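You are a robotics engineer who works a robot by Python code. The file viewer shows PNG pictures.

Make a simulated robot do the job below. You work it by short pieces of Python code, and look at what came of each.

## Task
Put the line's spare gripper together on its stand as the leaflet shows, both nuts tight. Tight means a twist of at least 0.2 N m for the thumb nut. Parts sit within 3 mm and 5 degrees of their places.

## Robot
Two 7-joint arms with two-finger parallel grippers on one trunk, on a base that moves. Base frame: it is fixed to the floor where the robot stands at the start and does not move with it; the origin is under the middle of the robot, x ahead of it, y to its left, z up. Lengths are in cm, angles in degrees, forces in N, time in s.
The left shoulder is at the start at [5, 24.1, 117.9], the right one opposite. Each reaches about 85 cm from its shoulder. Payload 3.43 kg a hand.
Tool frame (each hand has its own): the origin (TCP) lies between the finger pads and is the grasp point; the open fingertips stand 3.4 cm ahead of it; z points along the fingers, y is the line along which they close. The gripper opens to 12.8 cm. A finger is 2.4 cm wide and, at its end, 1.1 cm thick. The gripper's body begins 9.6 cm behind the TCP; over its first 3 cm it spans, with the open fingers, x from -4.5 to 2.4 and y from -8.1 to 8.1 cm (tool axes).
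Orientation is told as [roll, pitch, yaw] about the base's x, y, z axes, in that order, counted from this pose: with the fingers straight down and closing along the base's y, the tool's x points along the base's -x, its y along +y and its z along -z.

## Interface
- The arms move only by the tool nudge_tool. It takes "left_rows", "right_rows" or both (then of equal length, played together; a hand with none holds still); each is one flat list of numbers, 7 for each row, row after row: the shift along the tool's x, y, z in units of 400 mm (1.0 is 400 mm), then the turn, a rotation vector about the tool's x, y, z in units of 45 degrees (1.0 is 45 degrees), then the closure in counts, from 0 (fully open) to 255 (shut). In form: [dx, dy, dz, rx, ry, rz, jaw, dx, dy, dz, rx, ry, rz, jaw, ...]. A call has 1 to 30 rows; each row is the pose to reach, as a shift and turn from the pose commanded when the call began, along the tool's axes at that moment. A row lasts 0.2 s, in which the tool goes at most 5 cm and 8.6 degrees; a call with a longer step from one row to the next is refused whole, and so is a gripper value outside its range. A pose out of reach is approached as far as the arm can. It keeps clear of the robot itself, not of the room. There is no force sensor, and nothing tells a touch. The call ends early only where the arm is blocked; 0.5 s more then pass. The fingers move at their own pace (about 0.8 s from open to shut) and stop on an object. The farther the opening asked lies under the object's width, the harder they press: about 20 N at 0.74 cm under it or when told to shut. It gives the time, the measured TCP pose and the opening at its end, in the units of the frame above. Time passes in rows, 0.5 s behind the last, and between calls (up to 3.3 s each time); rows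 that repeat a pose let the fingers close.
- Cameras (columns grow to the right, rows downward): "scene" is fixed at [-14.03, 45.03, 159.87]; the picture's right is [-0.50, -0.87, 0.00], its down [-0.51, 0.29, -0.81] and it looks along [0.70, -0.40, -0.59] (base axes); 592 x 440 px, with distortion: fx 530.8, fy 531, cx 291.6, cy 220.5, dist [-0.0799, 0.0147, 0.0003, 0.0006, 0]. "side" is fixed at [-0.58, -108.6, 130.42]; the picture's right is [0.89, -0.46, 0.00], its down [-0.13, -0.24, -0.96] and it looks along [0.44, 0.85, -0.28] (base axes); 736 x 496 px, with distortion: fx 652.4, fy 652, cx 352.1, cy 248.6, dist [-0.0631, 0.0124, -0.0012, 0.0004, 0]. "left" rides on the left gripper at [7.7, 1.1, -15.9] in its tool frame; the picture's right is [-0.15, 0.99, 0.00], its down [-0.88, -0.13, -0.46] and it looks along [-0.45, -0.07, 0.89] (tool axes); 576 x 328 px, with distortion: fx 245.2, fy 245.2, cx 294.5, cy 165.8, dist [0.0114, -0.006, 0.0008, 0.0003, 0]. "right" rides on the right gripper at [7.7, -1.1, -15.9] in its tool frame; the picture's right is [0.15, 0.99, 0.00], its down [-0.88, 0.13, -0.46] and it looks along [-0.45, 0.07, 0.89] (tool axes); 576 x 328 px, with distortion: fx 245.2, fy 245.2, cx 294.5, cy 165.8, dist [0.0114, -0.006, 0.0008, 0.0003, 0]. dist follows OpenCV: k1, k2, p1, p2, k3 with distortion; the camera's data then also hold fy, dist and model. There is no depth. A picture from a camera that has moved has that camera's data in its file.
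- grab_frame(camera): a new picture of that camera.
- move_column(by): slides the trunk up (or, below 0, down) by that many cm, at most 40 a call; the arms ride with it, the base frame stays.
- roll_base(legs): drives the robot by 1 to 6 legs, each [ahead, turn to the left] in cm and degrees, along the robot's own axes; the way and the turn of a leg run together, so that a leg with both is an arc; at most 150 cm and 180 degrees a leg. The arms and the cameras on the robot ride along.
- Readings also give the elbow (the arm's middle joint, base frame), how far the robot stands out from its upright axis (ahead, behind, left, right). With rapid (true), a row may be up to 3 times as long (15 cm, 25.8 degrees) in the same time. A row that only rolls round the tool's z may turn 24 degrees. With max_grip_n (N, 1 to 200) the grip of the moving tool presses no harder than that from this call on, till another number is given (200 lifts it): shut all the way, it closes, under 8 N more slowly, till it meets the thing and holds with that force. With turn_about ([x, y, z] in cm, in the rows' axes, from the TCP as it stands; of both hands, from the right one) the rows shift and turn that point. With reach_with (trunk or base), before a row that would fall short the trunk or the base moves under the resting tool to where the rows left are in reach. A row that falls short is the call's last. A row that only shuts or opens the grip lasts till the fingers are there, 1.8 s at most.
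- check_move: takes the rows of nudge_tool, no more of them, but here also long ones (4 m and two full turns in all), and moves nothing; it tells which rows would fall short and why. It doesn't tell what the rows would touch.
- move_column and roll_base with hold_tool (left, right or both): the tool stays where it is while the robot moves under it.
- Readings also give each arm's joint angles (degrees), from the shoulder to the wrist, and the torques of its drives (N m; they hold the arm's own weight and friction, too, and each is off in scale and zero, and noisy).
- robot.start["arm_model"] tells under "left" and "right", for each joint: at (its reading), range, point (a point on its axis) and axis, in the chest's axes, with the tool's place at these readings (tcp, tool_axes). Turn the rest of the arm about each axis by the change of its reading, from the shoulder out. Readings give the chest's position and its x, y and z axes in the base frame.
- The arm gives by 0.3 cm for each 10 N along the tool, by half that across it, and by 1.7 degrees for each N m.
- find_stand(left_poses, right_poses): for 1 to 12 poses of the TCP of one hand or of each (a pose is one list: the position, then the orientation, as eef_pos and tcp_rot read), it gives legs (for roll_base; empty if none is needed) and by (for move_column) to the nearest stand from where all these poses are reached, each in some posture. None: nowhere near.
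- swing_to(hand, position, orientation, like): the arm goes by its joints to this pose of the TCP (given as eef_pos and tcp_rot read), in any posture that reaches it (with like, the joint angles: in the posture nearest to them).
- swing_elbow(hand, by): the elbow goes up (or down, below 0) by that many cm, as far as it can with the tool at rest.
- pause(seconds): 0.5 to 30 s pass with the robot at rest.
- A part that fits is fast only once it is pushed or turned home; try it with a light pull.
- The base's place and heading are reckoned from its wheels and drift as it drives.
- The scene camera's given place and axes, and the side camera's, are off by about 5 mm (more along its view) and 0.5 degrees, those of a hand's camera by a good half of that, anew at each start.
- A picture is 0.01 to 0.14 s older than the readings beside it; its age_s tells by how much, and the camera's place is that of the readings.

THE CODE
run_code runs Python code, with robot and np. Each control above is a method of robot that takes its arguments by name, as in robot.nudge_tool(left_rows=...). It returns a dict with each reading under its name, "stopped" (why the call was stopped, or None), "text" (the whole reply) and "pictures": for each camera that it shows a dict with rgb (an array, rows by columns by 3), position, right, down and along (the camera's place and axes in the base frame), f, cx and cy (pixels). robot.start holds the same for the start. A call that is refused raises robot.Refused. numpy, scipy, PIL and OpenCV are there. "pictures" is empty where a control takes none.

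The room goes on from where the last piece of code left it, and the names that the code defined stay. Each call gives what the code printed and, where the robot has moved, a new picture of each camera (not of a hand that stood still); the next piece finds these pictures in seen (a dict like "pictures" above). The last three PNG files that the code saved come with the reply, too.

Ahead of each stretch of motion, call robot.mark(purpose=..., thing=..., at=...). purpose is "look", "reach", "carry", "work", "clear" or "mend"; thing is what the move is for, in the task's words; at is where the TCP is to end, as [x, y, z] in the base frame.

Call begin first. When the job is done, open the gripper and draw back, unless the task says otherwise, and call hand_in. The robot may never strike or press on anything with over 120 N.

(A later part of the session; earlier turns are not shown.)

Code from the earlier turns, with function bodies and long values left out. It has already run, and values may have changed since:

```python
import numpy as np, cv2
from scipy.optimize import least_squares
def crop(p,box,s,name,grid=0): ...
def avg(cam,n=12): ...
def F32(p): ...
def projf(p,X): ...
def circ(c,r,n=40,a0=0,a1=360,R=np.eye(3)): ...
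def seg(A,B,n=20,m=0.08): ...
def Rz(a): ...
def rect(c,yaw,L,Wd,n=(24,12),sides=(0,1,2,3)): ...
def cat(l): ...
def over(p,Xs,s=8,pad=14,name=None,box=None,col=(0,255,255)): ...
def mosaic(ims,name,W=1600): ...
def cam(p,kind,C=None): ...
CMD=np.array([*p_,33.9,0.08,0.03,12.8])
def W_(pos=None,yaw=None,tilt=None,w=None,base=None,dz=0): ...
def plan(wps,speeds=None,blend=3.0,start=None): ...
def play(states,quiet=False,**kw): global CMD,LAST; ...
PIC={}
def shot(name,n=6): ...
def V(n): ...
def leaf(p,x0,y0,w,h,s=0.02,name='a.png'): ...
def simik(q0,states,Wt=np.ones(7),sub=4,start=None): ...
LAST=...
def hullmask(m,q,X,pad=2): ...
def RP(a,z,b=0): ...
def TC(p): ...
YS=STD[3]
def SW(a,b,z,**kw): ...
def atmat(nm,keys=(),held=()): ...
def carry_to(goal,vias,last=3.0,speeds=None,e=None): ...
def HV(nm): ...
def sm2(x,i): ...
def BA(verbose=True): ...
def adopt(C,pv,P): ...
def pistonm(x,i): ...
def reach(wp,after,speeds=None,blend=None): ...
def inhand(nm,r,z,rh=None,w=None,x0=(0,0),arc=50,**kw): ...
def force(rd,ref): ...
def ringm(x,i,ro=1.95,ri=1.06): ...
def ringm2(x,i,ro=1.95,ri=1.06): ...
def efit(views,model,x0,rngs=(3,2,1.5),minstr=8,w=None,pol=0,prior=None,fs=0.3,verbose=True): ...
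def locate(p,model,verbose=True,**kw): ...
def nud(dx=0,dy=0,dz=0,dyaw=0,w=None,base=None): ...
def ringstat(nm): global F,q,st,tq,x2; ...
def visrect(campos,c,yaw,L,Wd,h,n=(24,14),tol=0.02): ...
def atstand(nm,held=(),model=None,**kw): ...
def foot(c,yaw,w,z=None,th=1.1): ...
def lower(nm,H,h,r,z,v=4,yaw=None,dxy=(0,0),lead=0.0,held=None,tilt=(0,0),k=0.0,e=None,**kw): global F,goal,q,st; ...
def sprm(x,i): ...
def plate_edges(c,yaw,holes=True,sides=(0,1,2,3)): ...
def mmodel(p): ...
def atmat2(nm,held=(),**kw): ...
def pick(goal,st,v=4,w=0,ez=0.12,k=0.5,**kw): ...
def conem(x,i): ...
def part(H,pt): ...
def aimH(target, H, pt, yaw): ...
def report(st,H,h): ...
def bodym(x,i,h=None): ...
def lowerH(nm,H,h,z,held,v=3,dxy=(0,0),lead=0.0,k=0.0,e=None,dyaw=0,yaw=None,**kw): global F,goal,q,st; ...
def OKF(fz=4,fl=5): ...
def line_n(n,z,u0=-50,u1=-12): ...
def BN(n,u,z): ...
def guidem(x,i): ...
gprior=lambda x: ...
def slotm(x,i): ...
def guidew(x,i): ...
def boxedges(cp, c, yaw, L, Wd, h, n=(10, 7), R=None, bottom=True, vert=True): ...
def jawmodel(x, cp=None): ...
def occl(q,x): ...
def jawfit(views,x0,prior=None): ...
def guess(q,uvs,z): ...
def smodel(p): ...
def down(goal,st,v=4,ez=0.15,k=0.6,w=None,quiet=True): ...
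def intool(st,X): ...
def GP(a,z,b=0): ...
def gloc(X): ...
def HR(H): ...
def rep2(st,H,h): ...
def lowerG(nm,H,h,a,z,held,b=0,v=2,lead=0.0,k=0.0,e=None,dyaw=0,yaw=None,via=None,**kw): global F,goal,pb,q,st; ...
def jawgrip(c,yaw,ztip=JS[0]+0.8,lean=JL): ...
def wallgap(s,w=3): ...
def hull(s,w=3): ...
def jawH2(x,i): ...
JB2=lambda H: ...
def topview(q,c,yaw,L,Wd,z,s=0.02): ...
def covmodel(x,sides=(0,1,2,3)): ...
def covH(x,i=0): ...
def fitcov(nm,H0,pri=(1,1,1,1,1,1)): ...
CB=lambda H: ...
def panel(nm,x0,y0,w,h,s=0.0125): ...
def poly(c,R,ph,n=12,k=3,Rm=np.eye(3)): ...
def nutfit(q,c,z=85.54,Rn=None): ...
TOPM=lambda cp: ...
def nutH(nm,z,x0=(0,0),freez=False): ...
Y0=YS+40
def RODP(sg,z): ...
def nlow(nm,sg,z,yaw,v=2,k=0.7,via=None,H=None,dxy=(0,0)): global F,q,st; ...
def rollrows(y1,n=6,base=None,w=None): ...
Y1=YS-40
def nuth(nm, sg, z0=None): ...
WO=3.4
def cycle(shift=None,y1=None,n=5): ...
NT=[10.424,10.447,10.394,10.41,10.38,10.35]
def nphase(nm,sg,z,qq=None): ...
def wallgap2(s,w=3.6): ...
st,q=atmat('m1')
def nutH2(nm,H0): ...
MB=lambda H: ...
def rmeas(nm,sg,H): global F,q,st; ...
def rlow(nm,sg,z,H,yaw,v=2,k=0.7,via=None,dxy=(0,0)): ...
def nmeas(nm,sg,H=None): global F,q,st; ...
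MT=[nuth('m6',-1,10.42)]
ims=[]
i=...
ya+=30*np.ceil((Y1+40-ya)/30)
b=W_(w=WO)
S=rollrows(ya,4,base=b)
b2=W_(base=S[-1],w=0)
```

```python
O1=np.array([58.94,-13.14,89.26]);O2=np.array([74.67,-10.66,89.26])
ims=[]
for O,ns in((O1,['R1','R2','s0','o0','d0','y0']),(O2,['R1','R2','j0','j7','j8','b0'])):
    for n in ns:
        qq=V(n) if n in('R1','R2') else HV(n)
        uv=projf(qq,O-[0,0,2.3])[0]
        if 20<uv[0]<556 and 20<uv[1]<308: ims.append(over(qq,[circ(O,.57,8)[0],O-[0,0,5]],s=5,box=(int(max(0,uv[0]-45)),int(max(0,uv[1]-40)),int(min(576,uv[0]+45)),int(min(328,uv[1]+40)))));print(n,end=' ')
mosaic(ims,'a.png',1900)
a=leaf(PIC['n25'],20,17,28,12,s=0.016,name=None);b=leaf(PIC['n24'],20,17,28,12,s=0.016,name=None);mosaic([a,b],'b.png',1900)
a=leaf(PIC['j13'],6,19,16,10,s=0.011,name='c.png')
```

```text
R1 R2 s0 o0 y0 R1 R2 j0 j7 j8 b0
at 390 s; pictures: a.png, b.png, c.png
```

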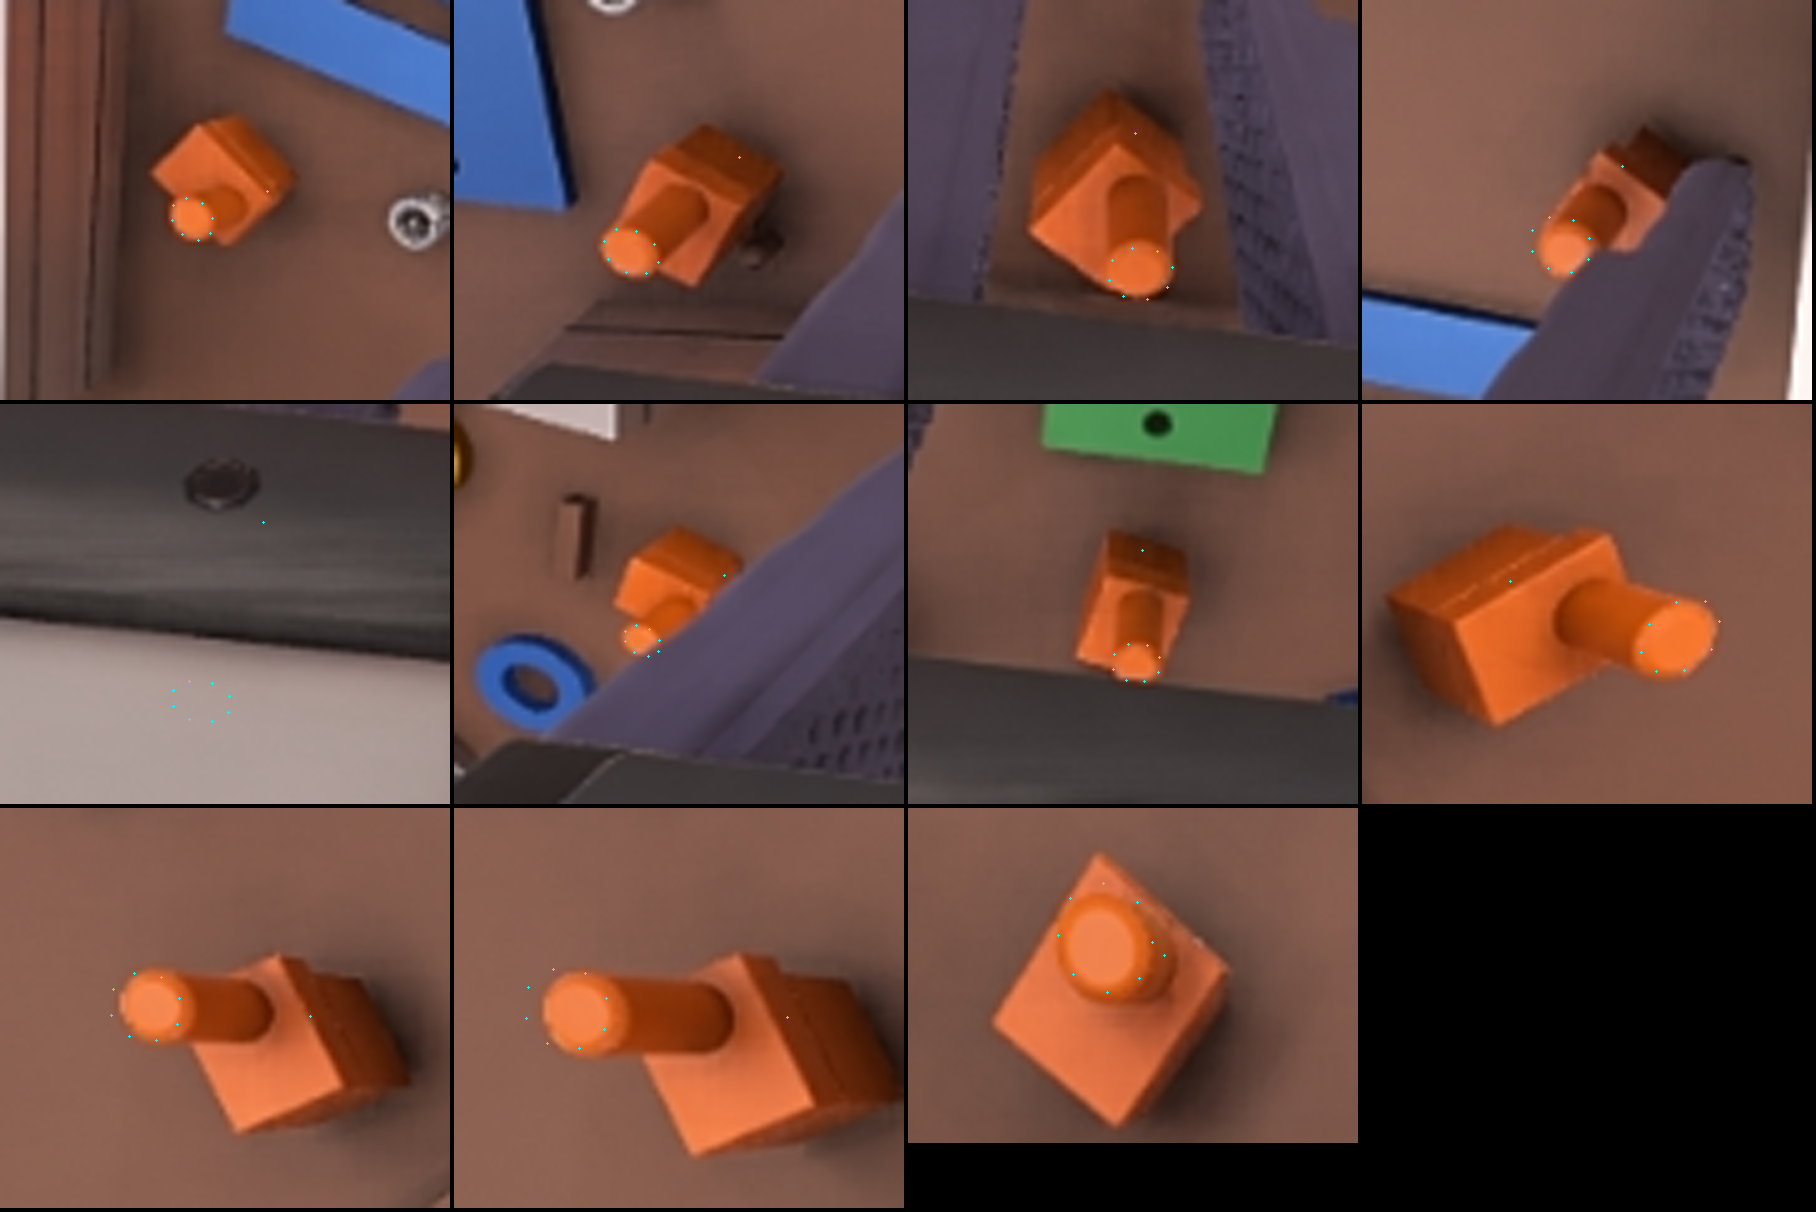

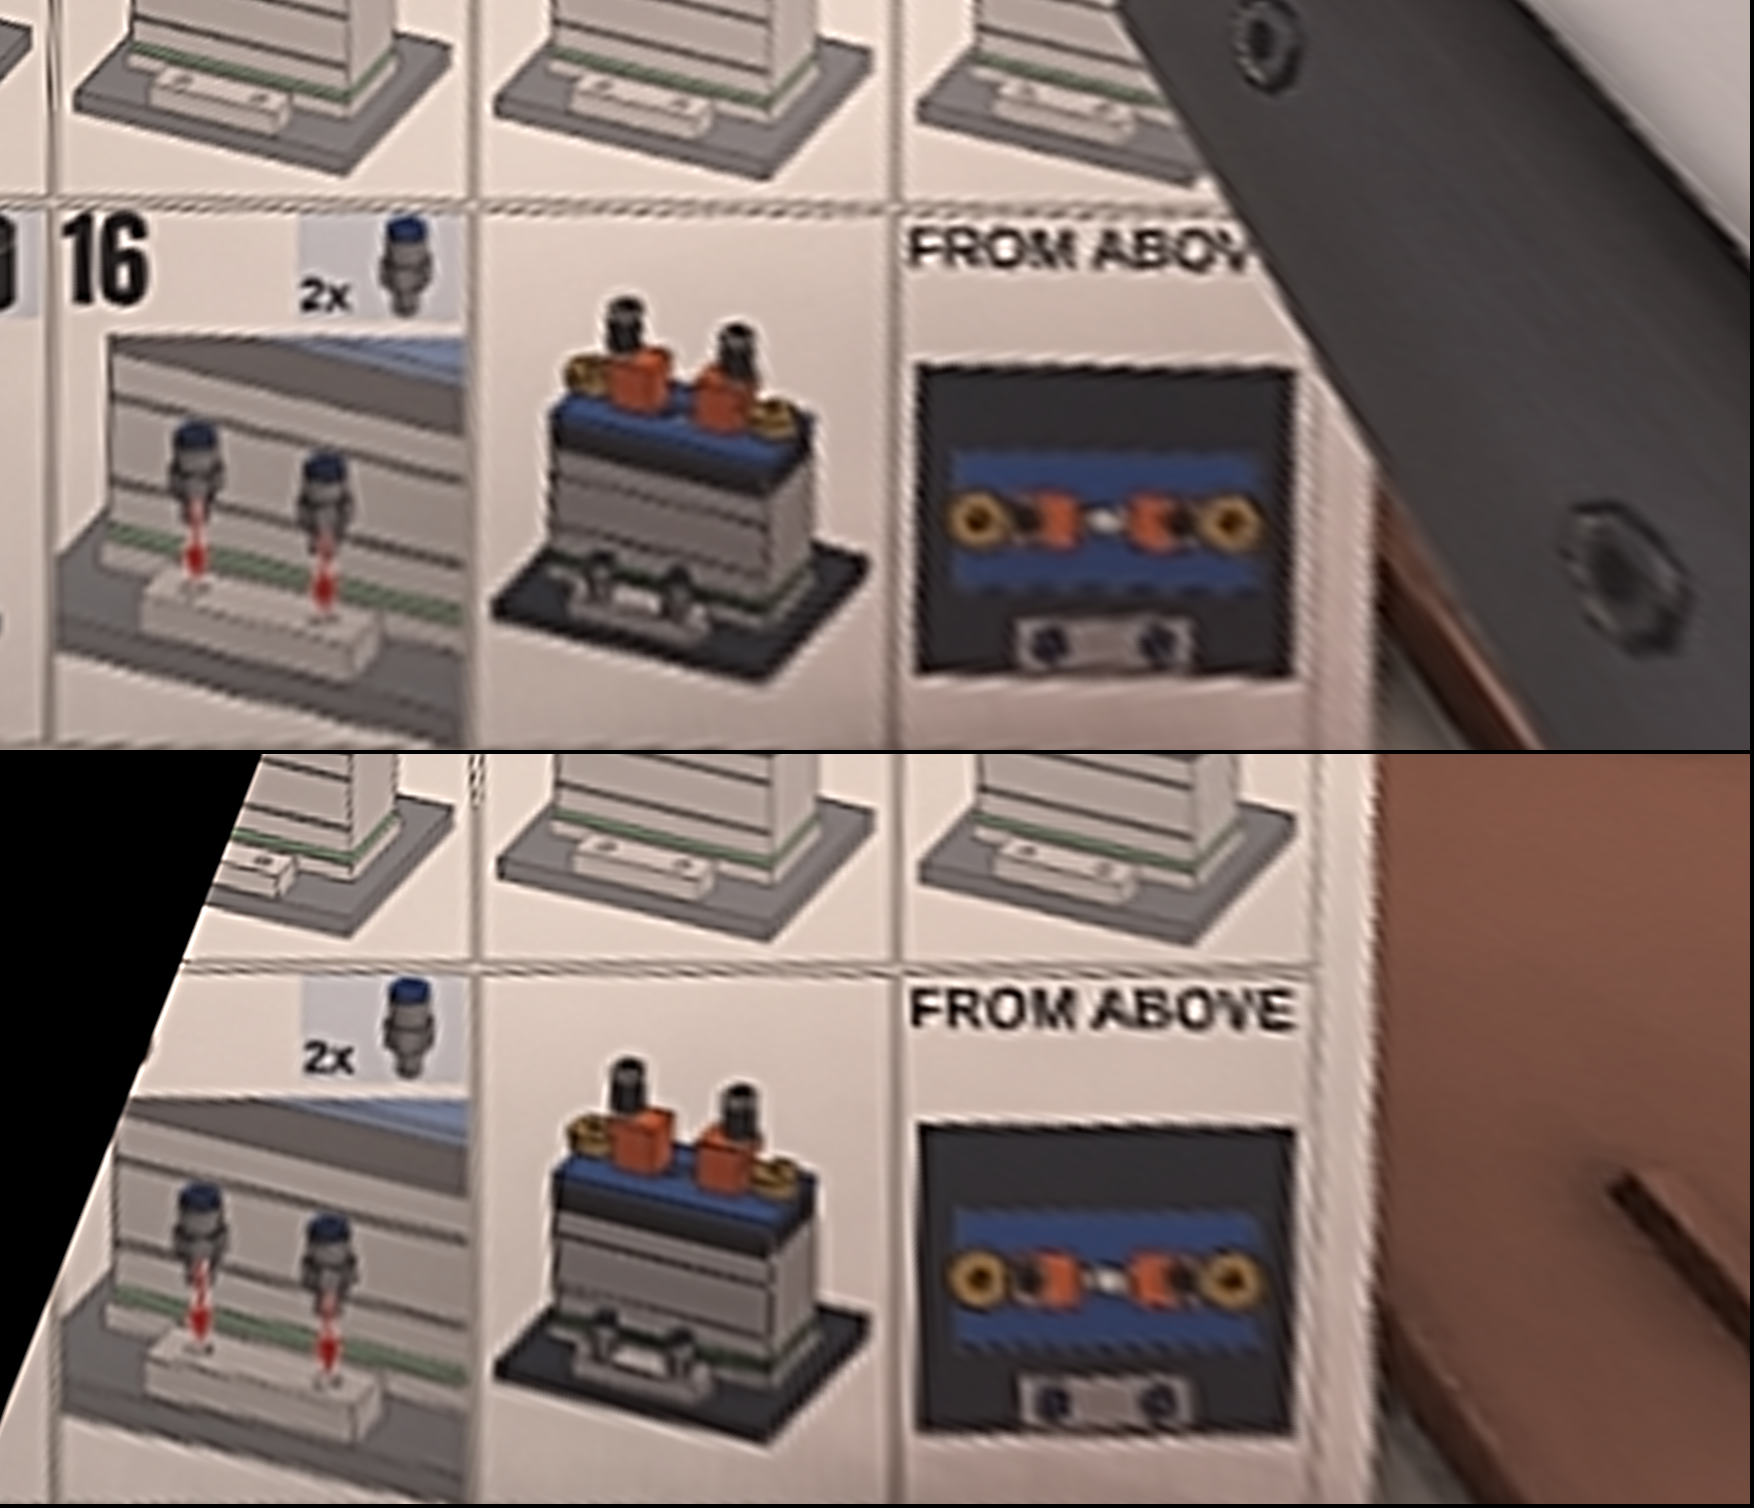

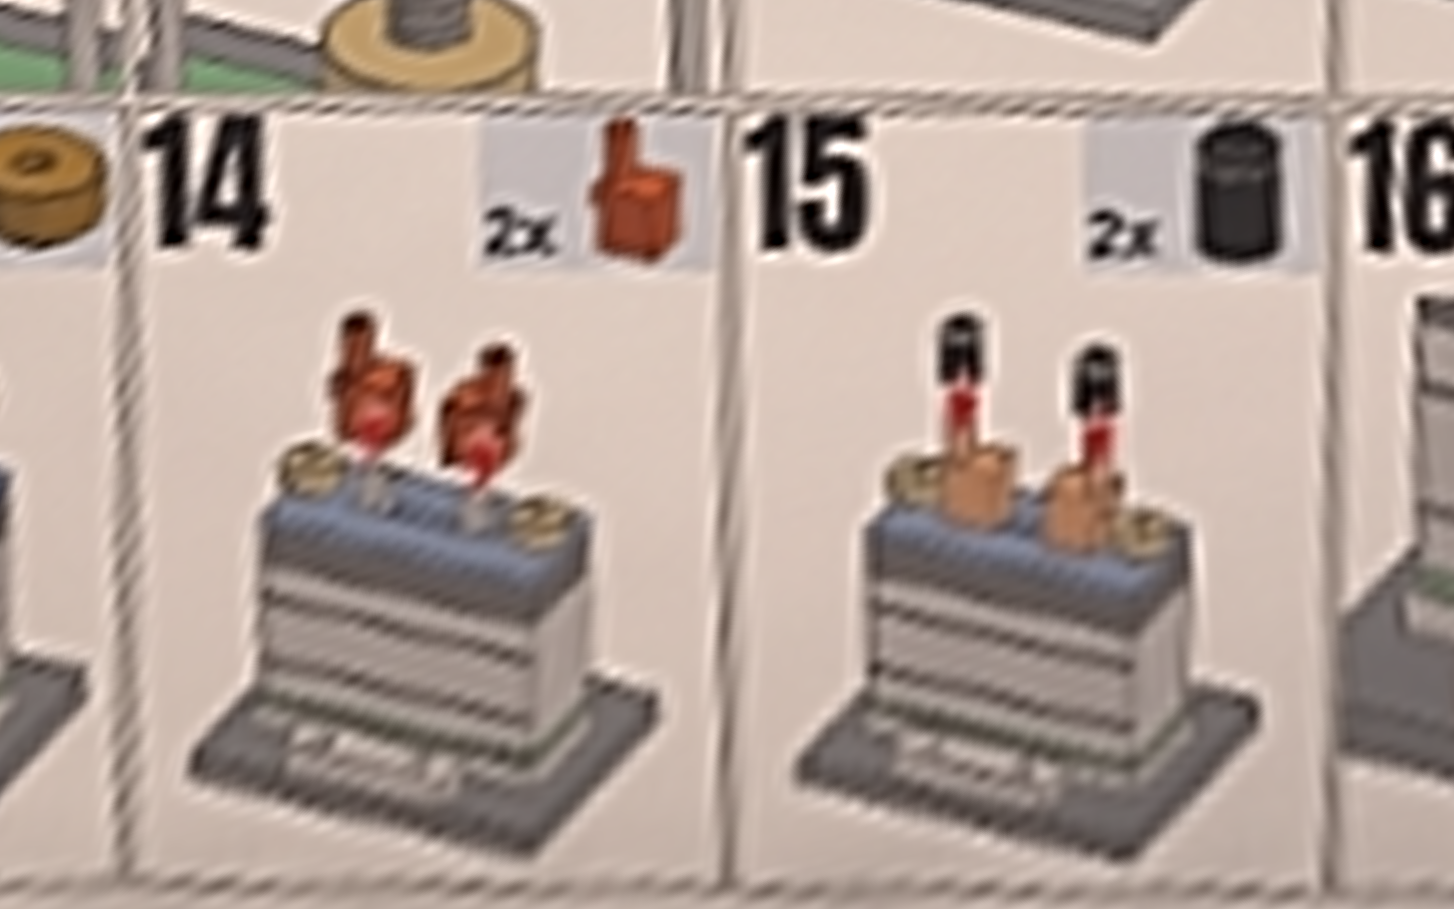

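```python
def zc(n,O,s=11,r=(42,32)):
    qq=V(n) if n in('R1','R2') else HV(n);uv=projf(qq,O-[0,0,2.3])[0]
    im=np.clip(255*(F32(qq)/255)**0.8,0,255).astype(np.uint8)
    return crop(im,(uv[0]-r[0],uv[1]-r[1],uv[0]+r[0],uv[1]+r[1]),s,None,grid=10)
mosaic([zc('j1',O2),zc('j8',O2),zc('b1',O2),zc('j0',O2)],'a.png',1900)
mosaic([zc('s0',O1),zc('s1',O1),zc('R2',O1),zc('v0',O1)],'b.png',1900)
SD=cam(avg('side',16),'SD');SC=cam(avg('scene',16),'SC')
mosaic([over(c_,[O,O-[0,0,5]],s=14,pad=14) for c_ in(SD,SC) for O in(O1,O2)],'c.png',1900)
```

```text
at 390 s; pictures: a.png, b.png, c.png
```

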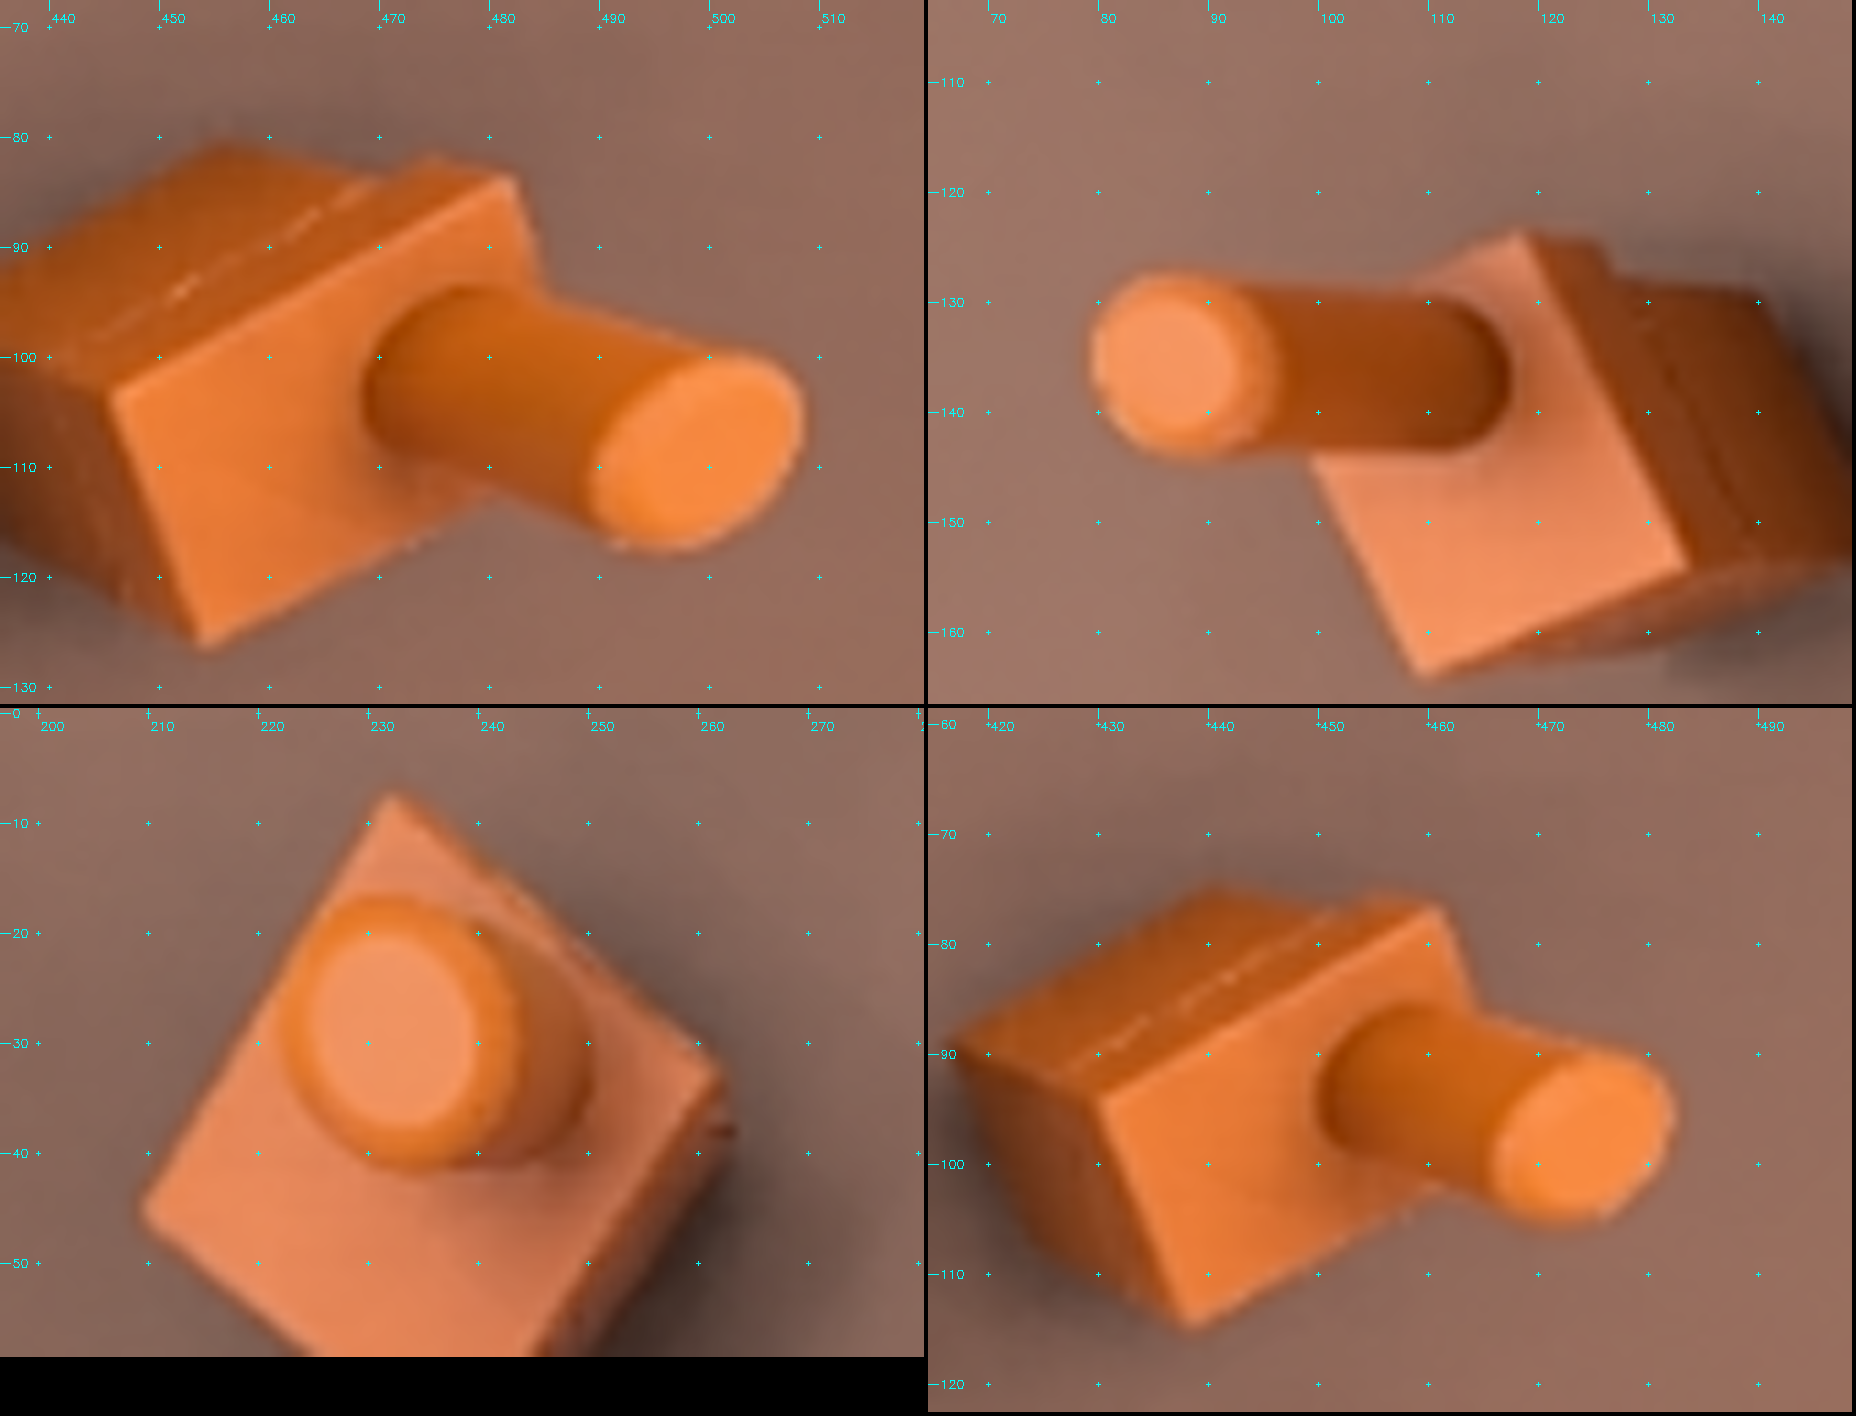

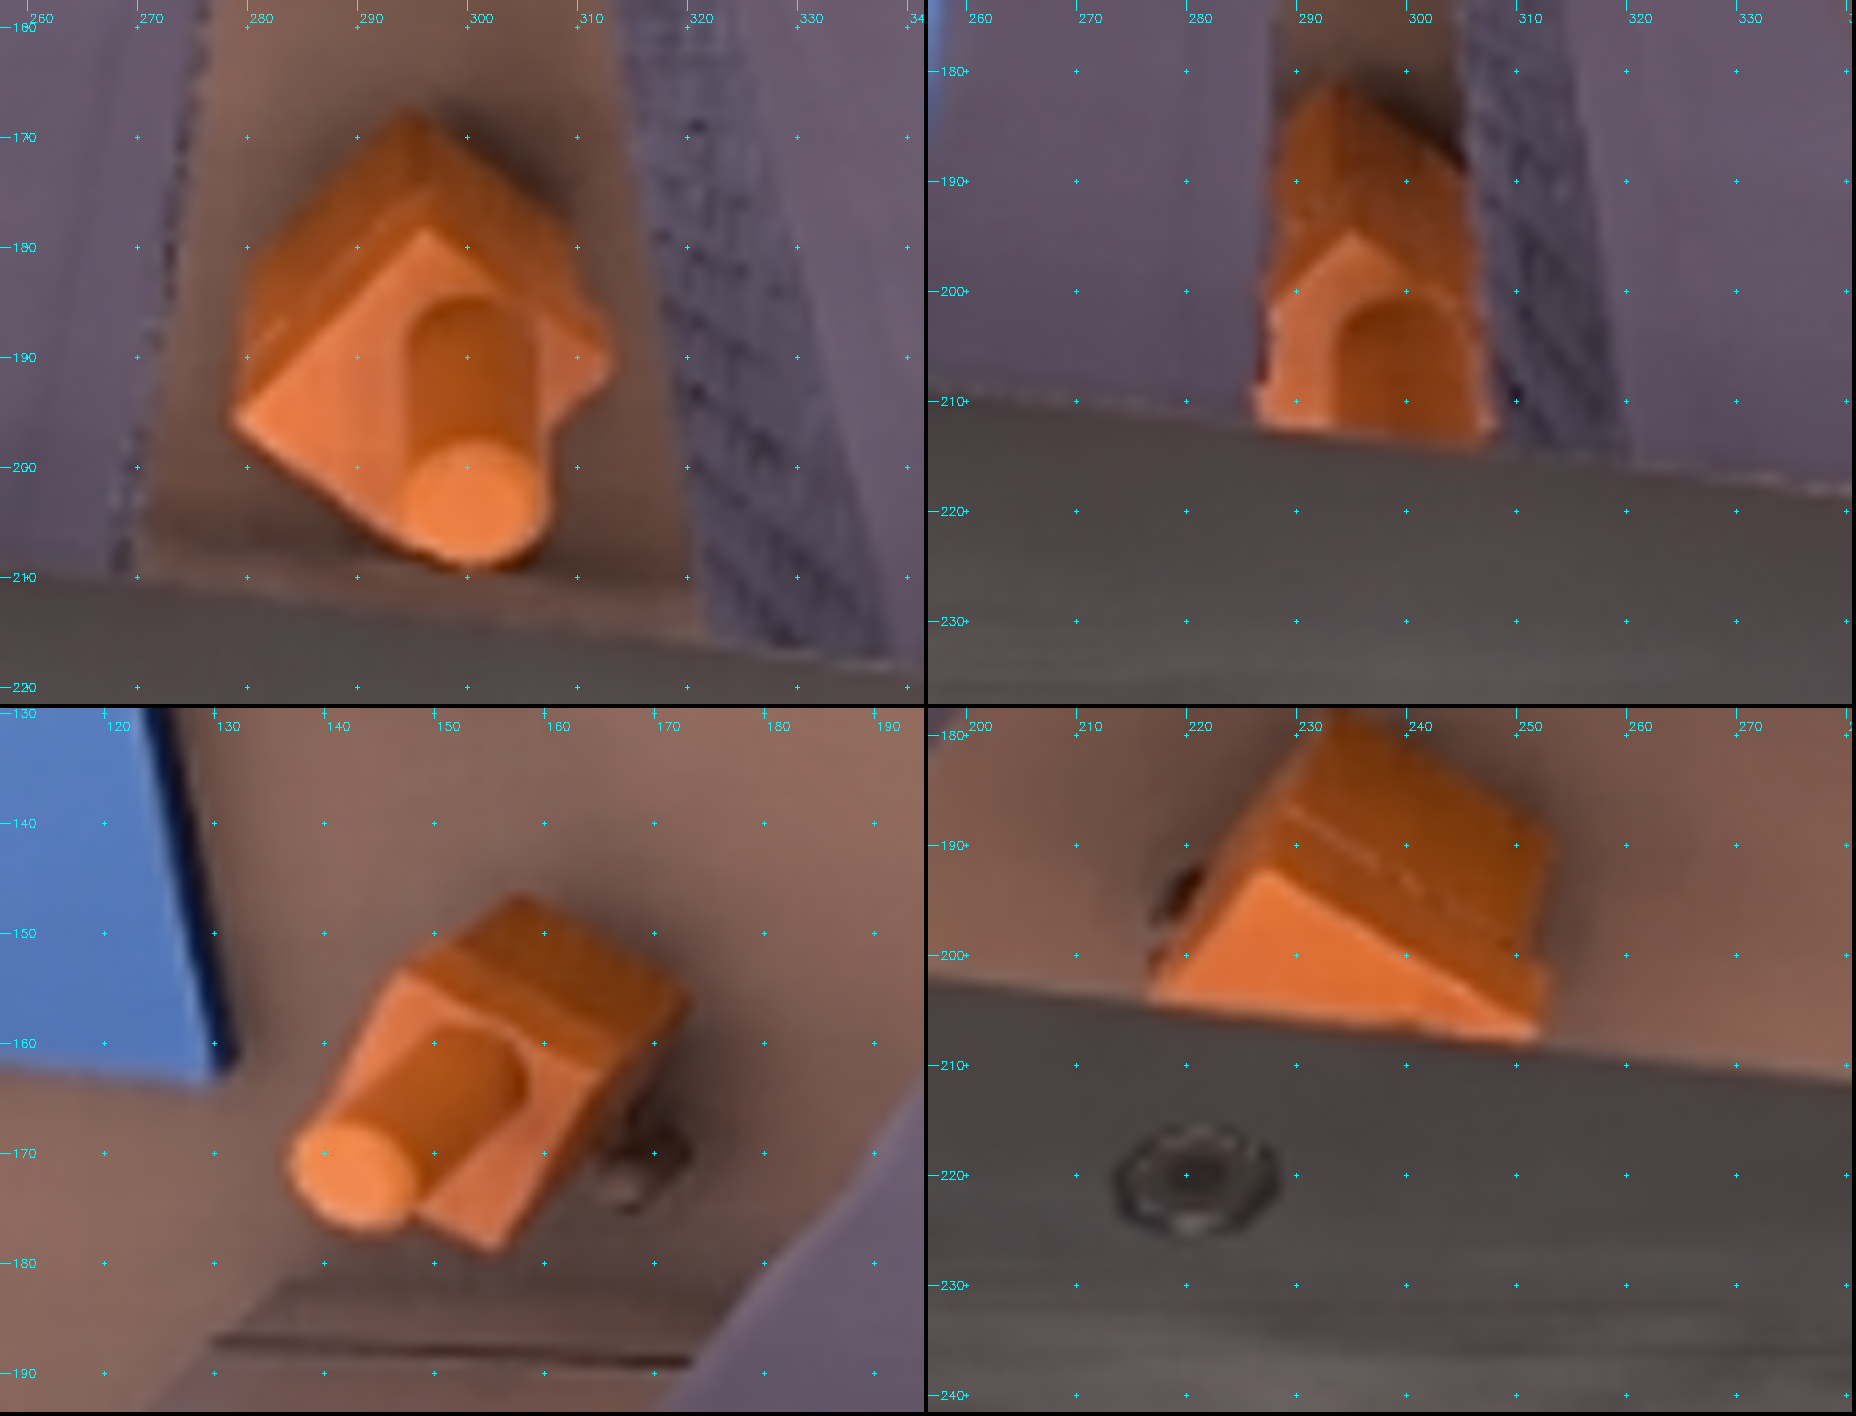

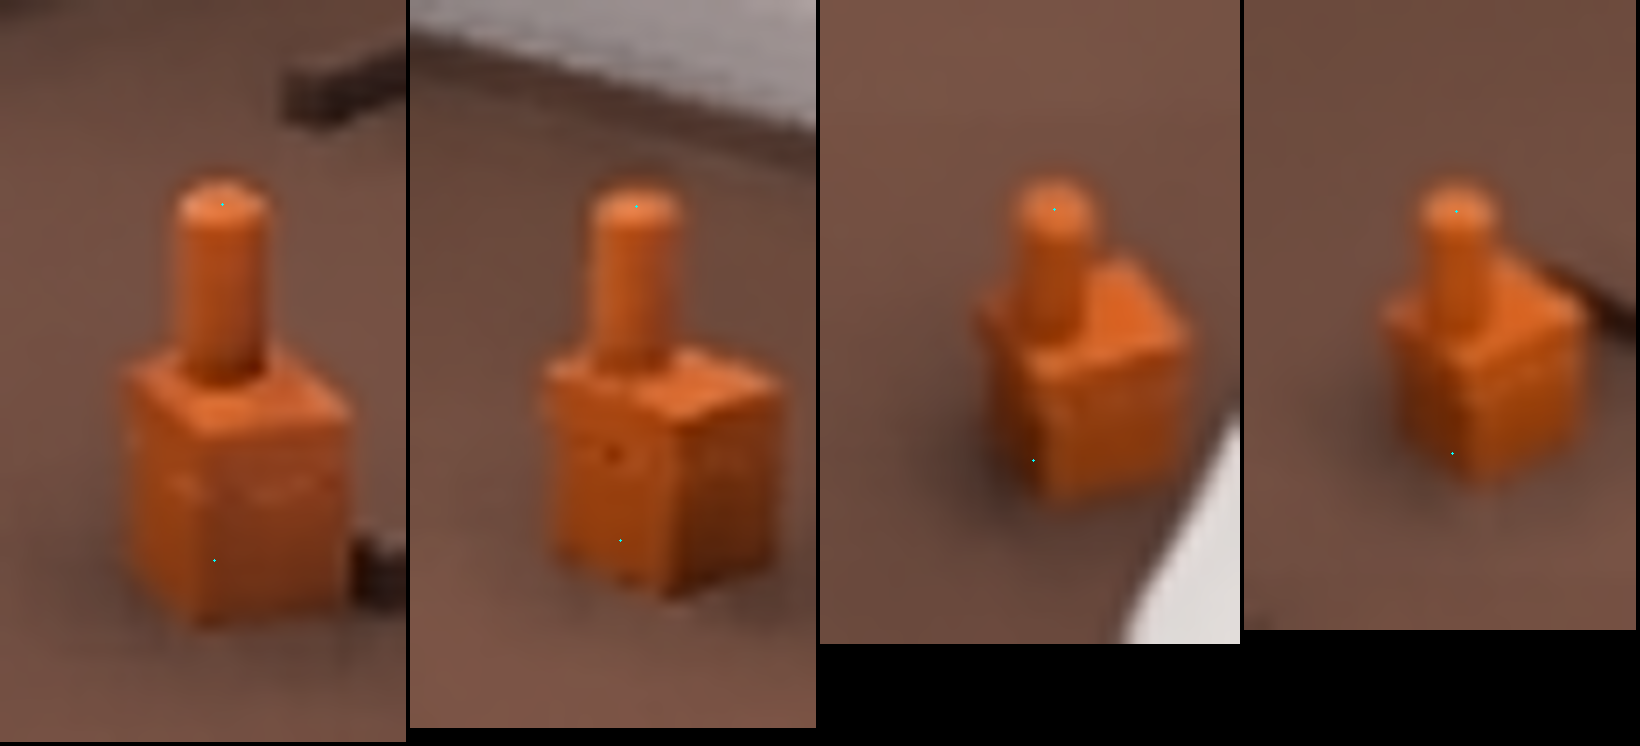

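```python
def opt(D,k,sy):
    Ll,Wd,hl,Ht,ov,px,hp=D
    return {'mT':[-Ll/2,sy*Wd/2,Ht],'pT':[Ll/2+ov,sy*Wd/2,Ht],'pB':[Ll/2+ov,sy*Wd/2,hl],'pL':[Ll/2,sy*Wd/2,0],'mL':[-Ll/2,sy*Wd/2,0],'pin':[px,0,hp]}[k]
obs2={'j1':[('mT',1,445.5,103.5),('pT',1,482,83.3),('mT',-1,454,126.7),('pB',1,475,81.7),('pL',1,456.3,80.4),('pin',0,500.5,108.2)],
'j0':[('mT',1,430,94.2),('pT',1,461,76.3),('mT',-1,438.5,115.2),('pB',1,455,75.2),('pL',1,440,74.6),('mL',1,416.2,88.8),('pin',0,475.4,97.3)],
'j8':[('pT',-1,118.6,123.6),('mT',-1,133.7,154.2),('mT',1,109.3,164.3),('pB',-1,125.5,124.6),('pL',-1,139.7,129),('pin',0,86.6,135.3)],
'b1':[('pT',1,232.2,6.9),('pT',-1,261.8,32.5),('mT',1,209.2,45.2),('pin',0,232.2,29)]}
obs1={'s0':[('pT',1,296.1,178.2),('pT',-1,313.3,190.5),('mT',1,278.4,195.7),('pL',1,295,167),('pin',0,301,204)],
'R2':[('pT',1,146.5,153.3),('pT',-1,164.8,163),('mT',-1,155.3,179),('pL',1,157.8,146.3),('pL',-1,173.3,155.5),('pin',0,142.3,172.3)]}
CV={n:(V(n) if n=='R2' else HV(n)) for n in list(obs1)+list(obs2)}
def res(x):
    D=x[:7];r=[];j=13
    for P,ob in((x[7:10],obs2),(x[10:13],obs1)):
        for n,l in ob.items():
            d=x[j:j+3];j+=3;r+=list(d/0.1*0.3)
            for k,sy,u,v in l: r+=list(projf(CV[n],Rz(P[2])@opt(D,k,sy)+[P[0],P[1],84.27]+d)[0]-[u,v])
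    return r
best=None
for a2 in range(0,360,90):
  for a1 in range(0,360,90):
    s=least_squares(res,[2.3,2.1,2,2.6,.4,.7,5,74.5,-11,a2,59,-13.5,a1]+[0]*18)
    if s.x[0]>0 and s.x[1]>0 and (best is None or s.cost<best.cost): best=s
print(best.cost,np.round(best.x,2),np.abs(best.fun).max())
```

```text
2.371265861123928 [  2.34   2.14   1.85   2.69   0.31   0.83   5.08  74.88 -11.53  98.75  58.74 -13.89  79.9   -0.06  -0.02  -0.06  -0.07  -0.    -0.01   0.06  -0.04
  -0.1    0.08   0.06   0.01  -0.03   0.05   0.01   0.03  -0.05   0.01] 0.6677617149476447
at 390 s; pictures: none, as the robot has not moved
```

```python
OD=best.x[:7].copy();OP2=best.x[7:10].copy();OP1=best.x[10:13].copy()
def omodel(cp=None):
    Ll,Wd,hl,Ht,ov,px,hp=OD
    return cat([rect([ov/2,0,Ht],0,Ll+ov,Wd,(14,12)),circ([px,0,hp],.43,16)])
def opin(): return np.vstack([circ([OD[5],0,z],.62,16)[0] for z in(OD[3],OD[6]-.15)])
def ofit(q,P0,z=84.27,mask=None):
    x=np.array([*P0,0.]);X0,T0=omodel()
    for rng in(4,2,1.2):
        T=lambda x,X:X@Rz(x[2]).T+[x[0],x[1],z+x[3]]
        m=np.zeros((328,576),bool);hullmask(m,q,T(x,opin()),pad=1);uv=projf(q,T(x,X0)).round().astype(int);k=~m[uv[:,1].clip(0,327),uv[:,0].clip(0,575)];k[-16:]=True;k[-16:]=False if rng>3 else True
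        x=efit([q],lambda x,i:(T(x,X0[k]),T0[k]@Rz(x[2]).T),x,rngs=(rng,),w=(1,1,1),verbose=rng<2,prior=lambda x:x[3]/0.1*0.3,minstr=6)
    return x,T(x,X0[k])
robot.mark(purpose='clear',thing='second thumb nut',at=[float(v) for v in CMD[:3]])
play([W_(w=3.8)],quiet=True)
yw=OP2[2]-360;hov=W_([OP2[0],OP2[1],91.3],yw,(0,0),3.8)
wp=[W_(w=3.8,dz=4.0),W_([53,10,102.5],-150,(0,0),3.8),W_([73,-9.5,97],yw+8,(0,0),3.8),hov]
after=[W_(base=hov,dz=-2.6),W_(base=hov,dz=5),W_([55,8,104],-150,(0,0)),W_([*RP(2.4,0)[:2],104],YS,(0,0)),W_([*RP(2.4,0)[:2],99.4],YS,(0,0))]
print(np.round(simik(LAST['right_joint angles'],plan(wp))[-1]))
robot.mark(purpose='reach',thing='first orange finger',at=[float(OP2[0]),float(OP2[1]),88.7])
print(reach(wp,after))
st,q=atmat('f0');print(st-CMD[:6]);q['mask']=PIC['f0']['mask']
x,X=ofit(q,OP2);print(intool(st,[x[0],x[1],84.27+x[3]]))
mosaic([over(q,X,s=12,pad=24)],'a.png',1900)
```

```text
[  98.   73. -106.   87.  -87.   82.  129.    0.]
t=396.4 rows=27 cmd [  74.88  -11.53   91.3  -261.25    0.      0.      3.8 ] err [-0.2  -0.1   0.18 -0.06 -0.14 -0.24] w 3.78 q [95.9, 73.3, -102.6, 87.4, -88.2, 83.1, 129.1] tau [14.39, -2.05, 5.27, -0.35, 0.0, 0.09, -0.05]
True
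[-0.2  -0.1   0.18 -0.06 -0.14 -0.24]
  fit [74.753, -11.465, 99.606, 0.041] n ['55/58'] med 0.2
[-0.18 -0.07  7.17]
at 396 s; pictures: scene, right, side, a.png
```

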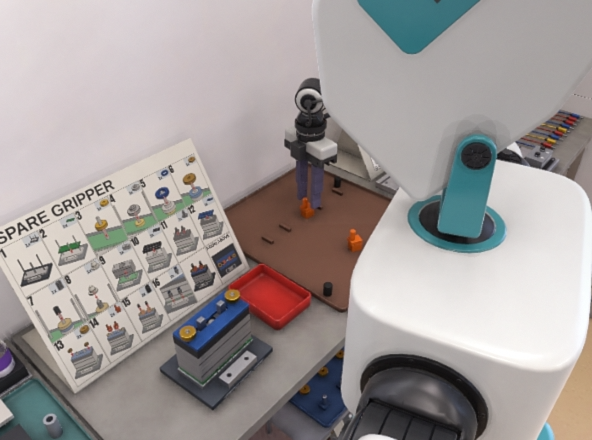

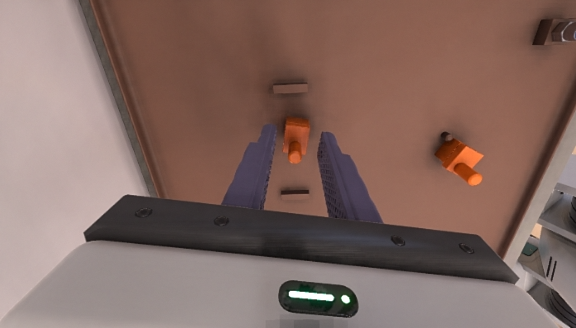

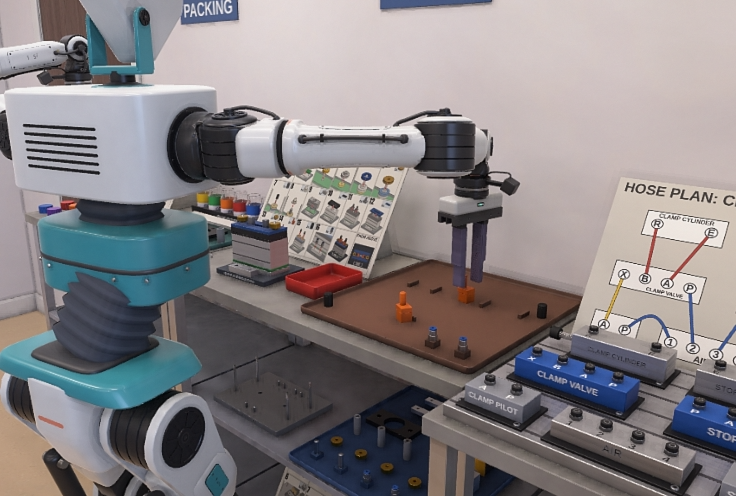

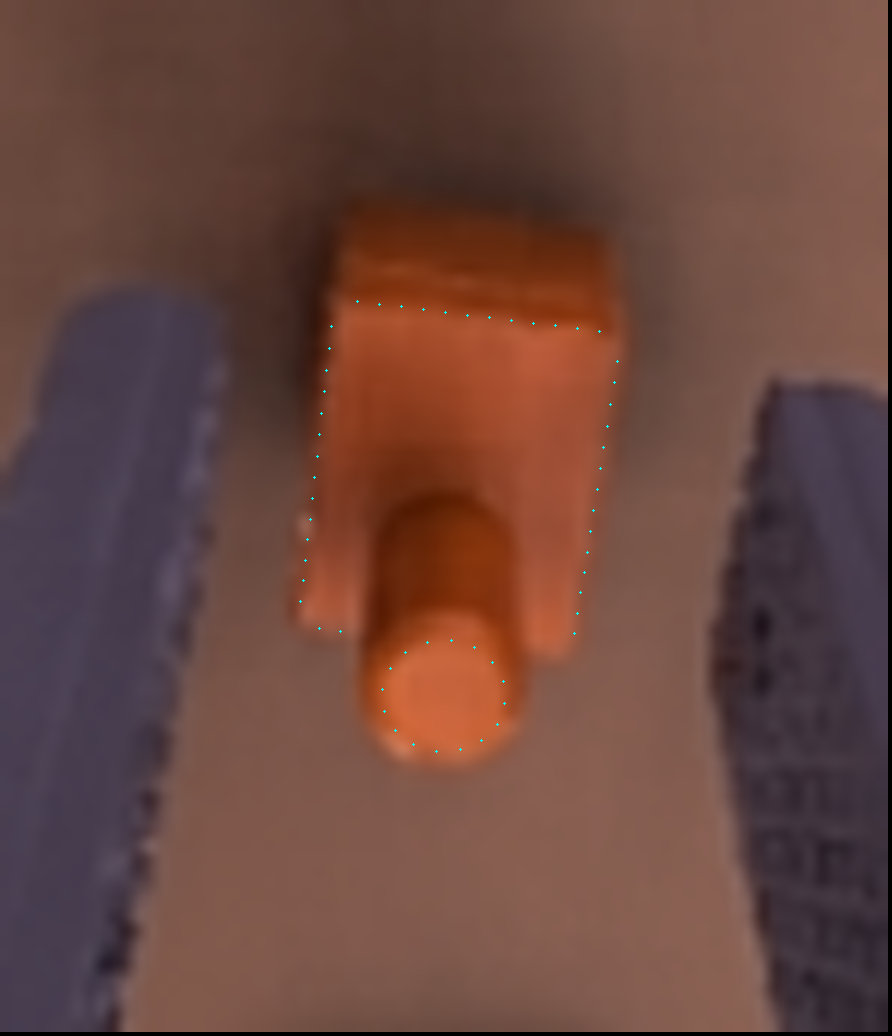

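```python
g=np.array([x[0],x[1],84.27+x[3]+0.8+3.43,x[2]-360,0,0])
pick(g,st,v=4,ez=0.15,k=0.6);print('w',LAST['right_gripper_width'])
st,q=atmat('f1');print(st-g,intool(st,[x[0],x[1],84.27+x[3]]))
def oH(nm,H0,sx,free=(0,1,2,4),extra=True):
    # sx: pin toward tool +x (1) or -x (-1); H at the bottom centre of the socket
    tq=TC(PIC[nm] if nm in PIC else shot(nm));Ll,Wd,hl,Ht,ov,px,hp=OD;cv=np.array([sx,-sx,-1.])
    near=-Ll/2 if sx<0 else Ll/2+ov;far=Ll/2+ov if sx<0 else -Ll/2
    l=[seg([near,-.85,Ht],[near,.85,Ht],12),circ([px,0,hp],.43,16)]
    if sx<0: l+=[circ([px,0,Ht],.6,8,120,240),circ([px,0,hp-.17],.6,12,-100,100),seg([far,.72,Ht],[far,.98,Ht],3),seg([far,-.72,Ht],[far,-.98,Ht],3),seg([near,-.8,0],[near,.8,0],8)]
    else: l+=[circ([px,0,Ht],.6,8,-60,60),circ([px,0,hp-.17],.6,12,80,280),seg([far,-.85,Ht],[far,.85,Ht],12)]
    X,Tn=cat(l);X=X*cv;Tn=Tn*cv
    def full(y): H=H0.copy();H[list(free)]=y;return H
    def mod(y,i): H=full(y);R=HR(H);return X@R.T+H[:3],Tn@R.T
    sg=np.array([.3,.1,.08,2,2,2])[list(free)]
    y=efit([tq],mod,H0[list(free)],rngs=(3,1.5,1.2),w=(1,1,1),minstr=5,prior=lambda y:(y-H0[list(free)])/sg*0.3);oH.im=over(tq,mod(y,0)[0],s=12,pad=16);return full(y)
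H0=np.array([*intool(st,[x[0],x[1],84.27+x[3]]),0,0,0]);H0[1]=0
FH=oH('f1',H0,-1);print(FH);mosaic([oH.im],'a.png',1900)
```

```text
w 2.17
[ 0.1  -0.01  0.13  0.12 -0.25 -0.07] [-0.05  0.1   4.36]
  fit [-0.057, 0.01, 4.38, 0.005] n ['57/62'] med 0.22
[-0.06  0.01  4.38  0.    0.01  0.  ]
at 398 s; pictures: scene, right, side, a.png
```

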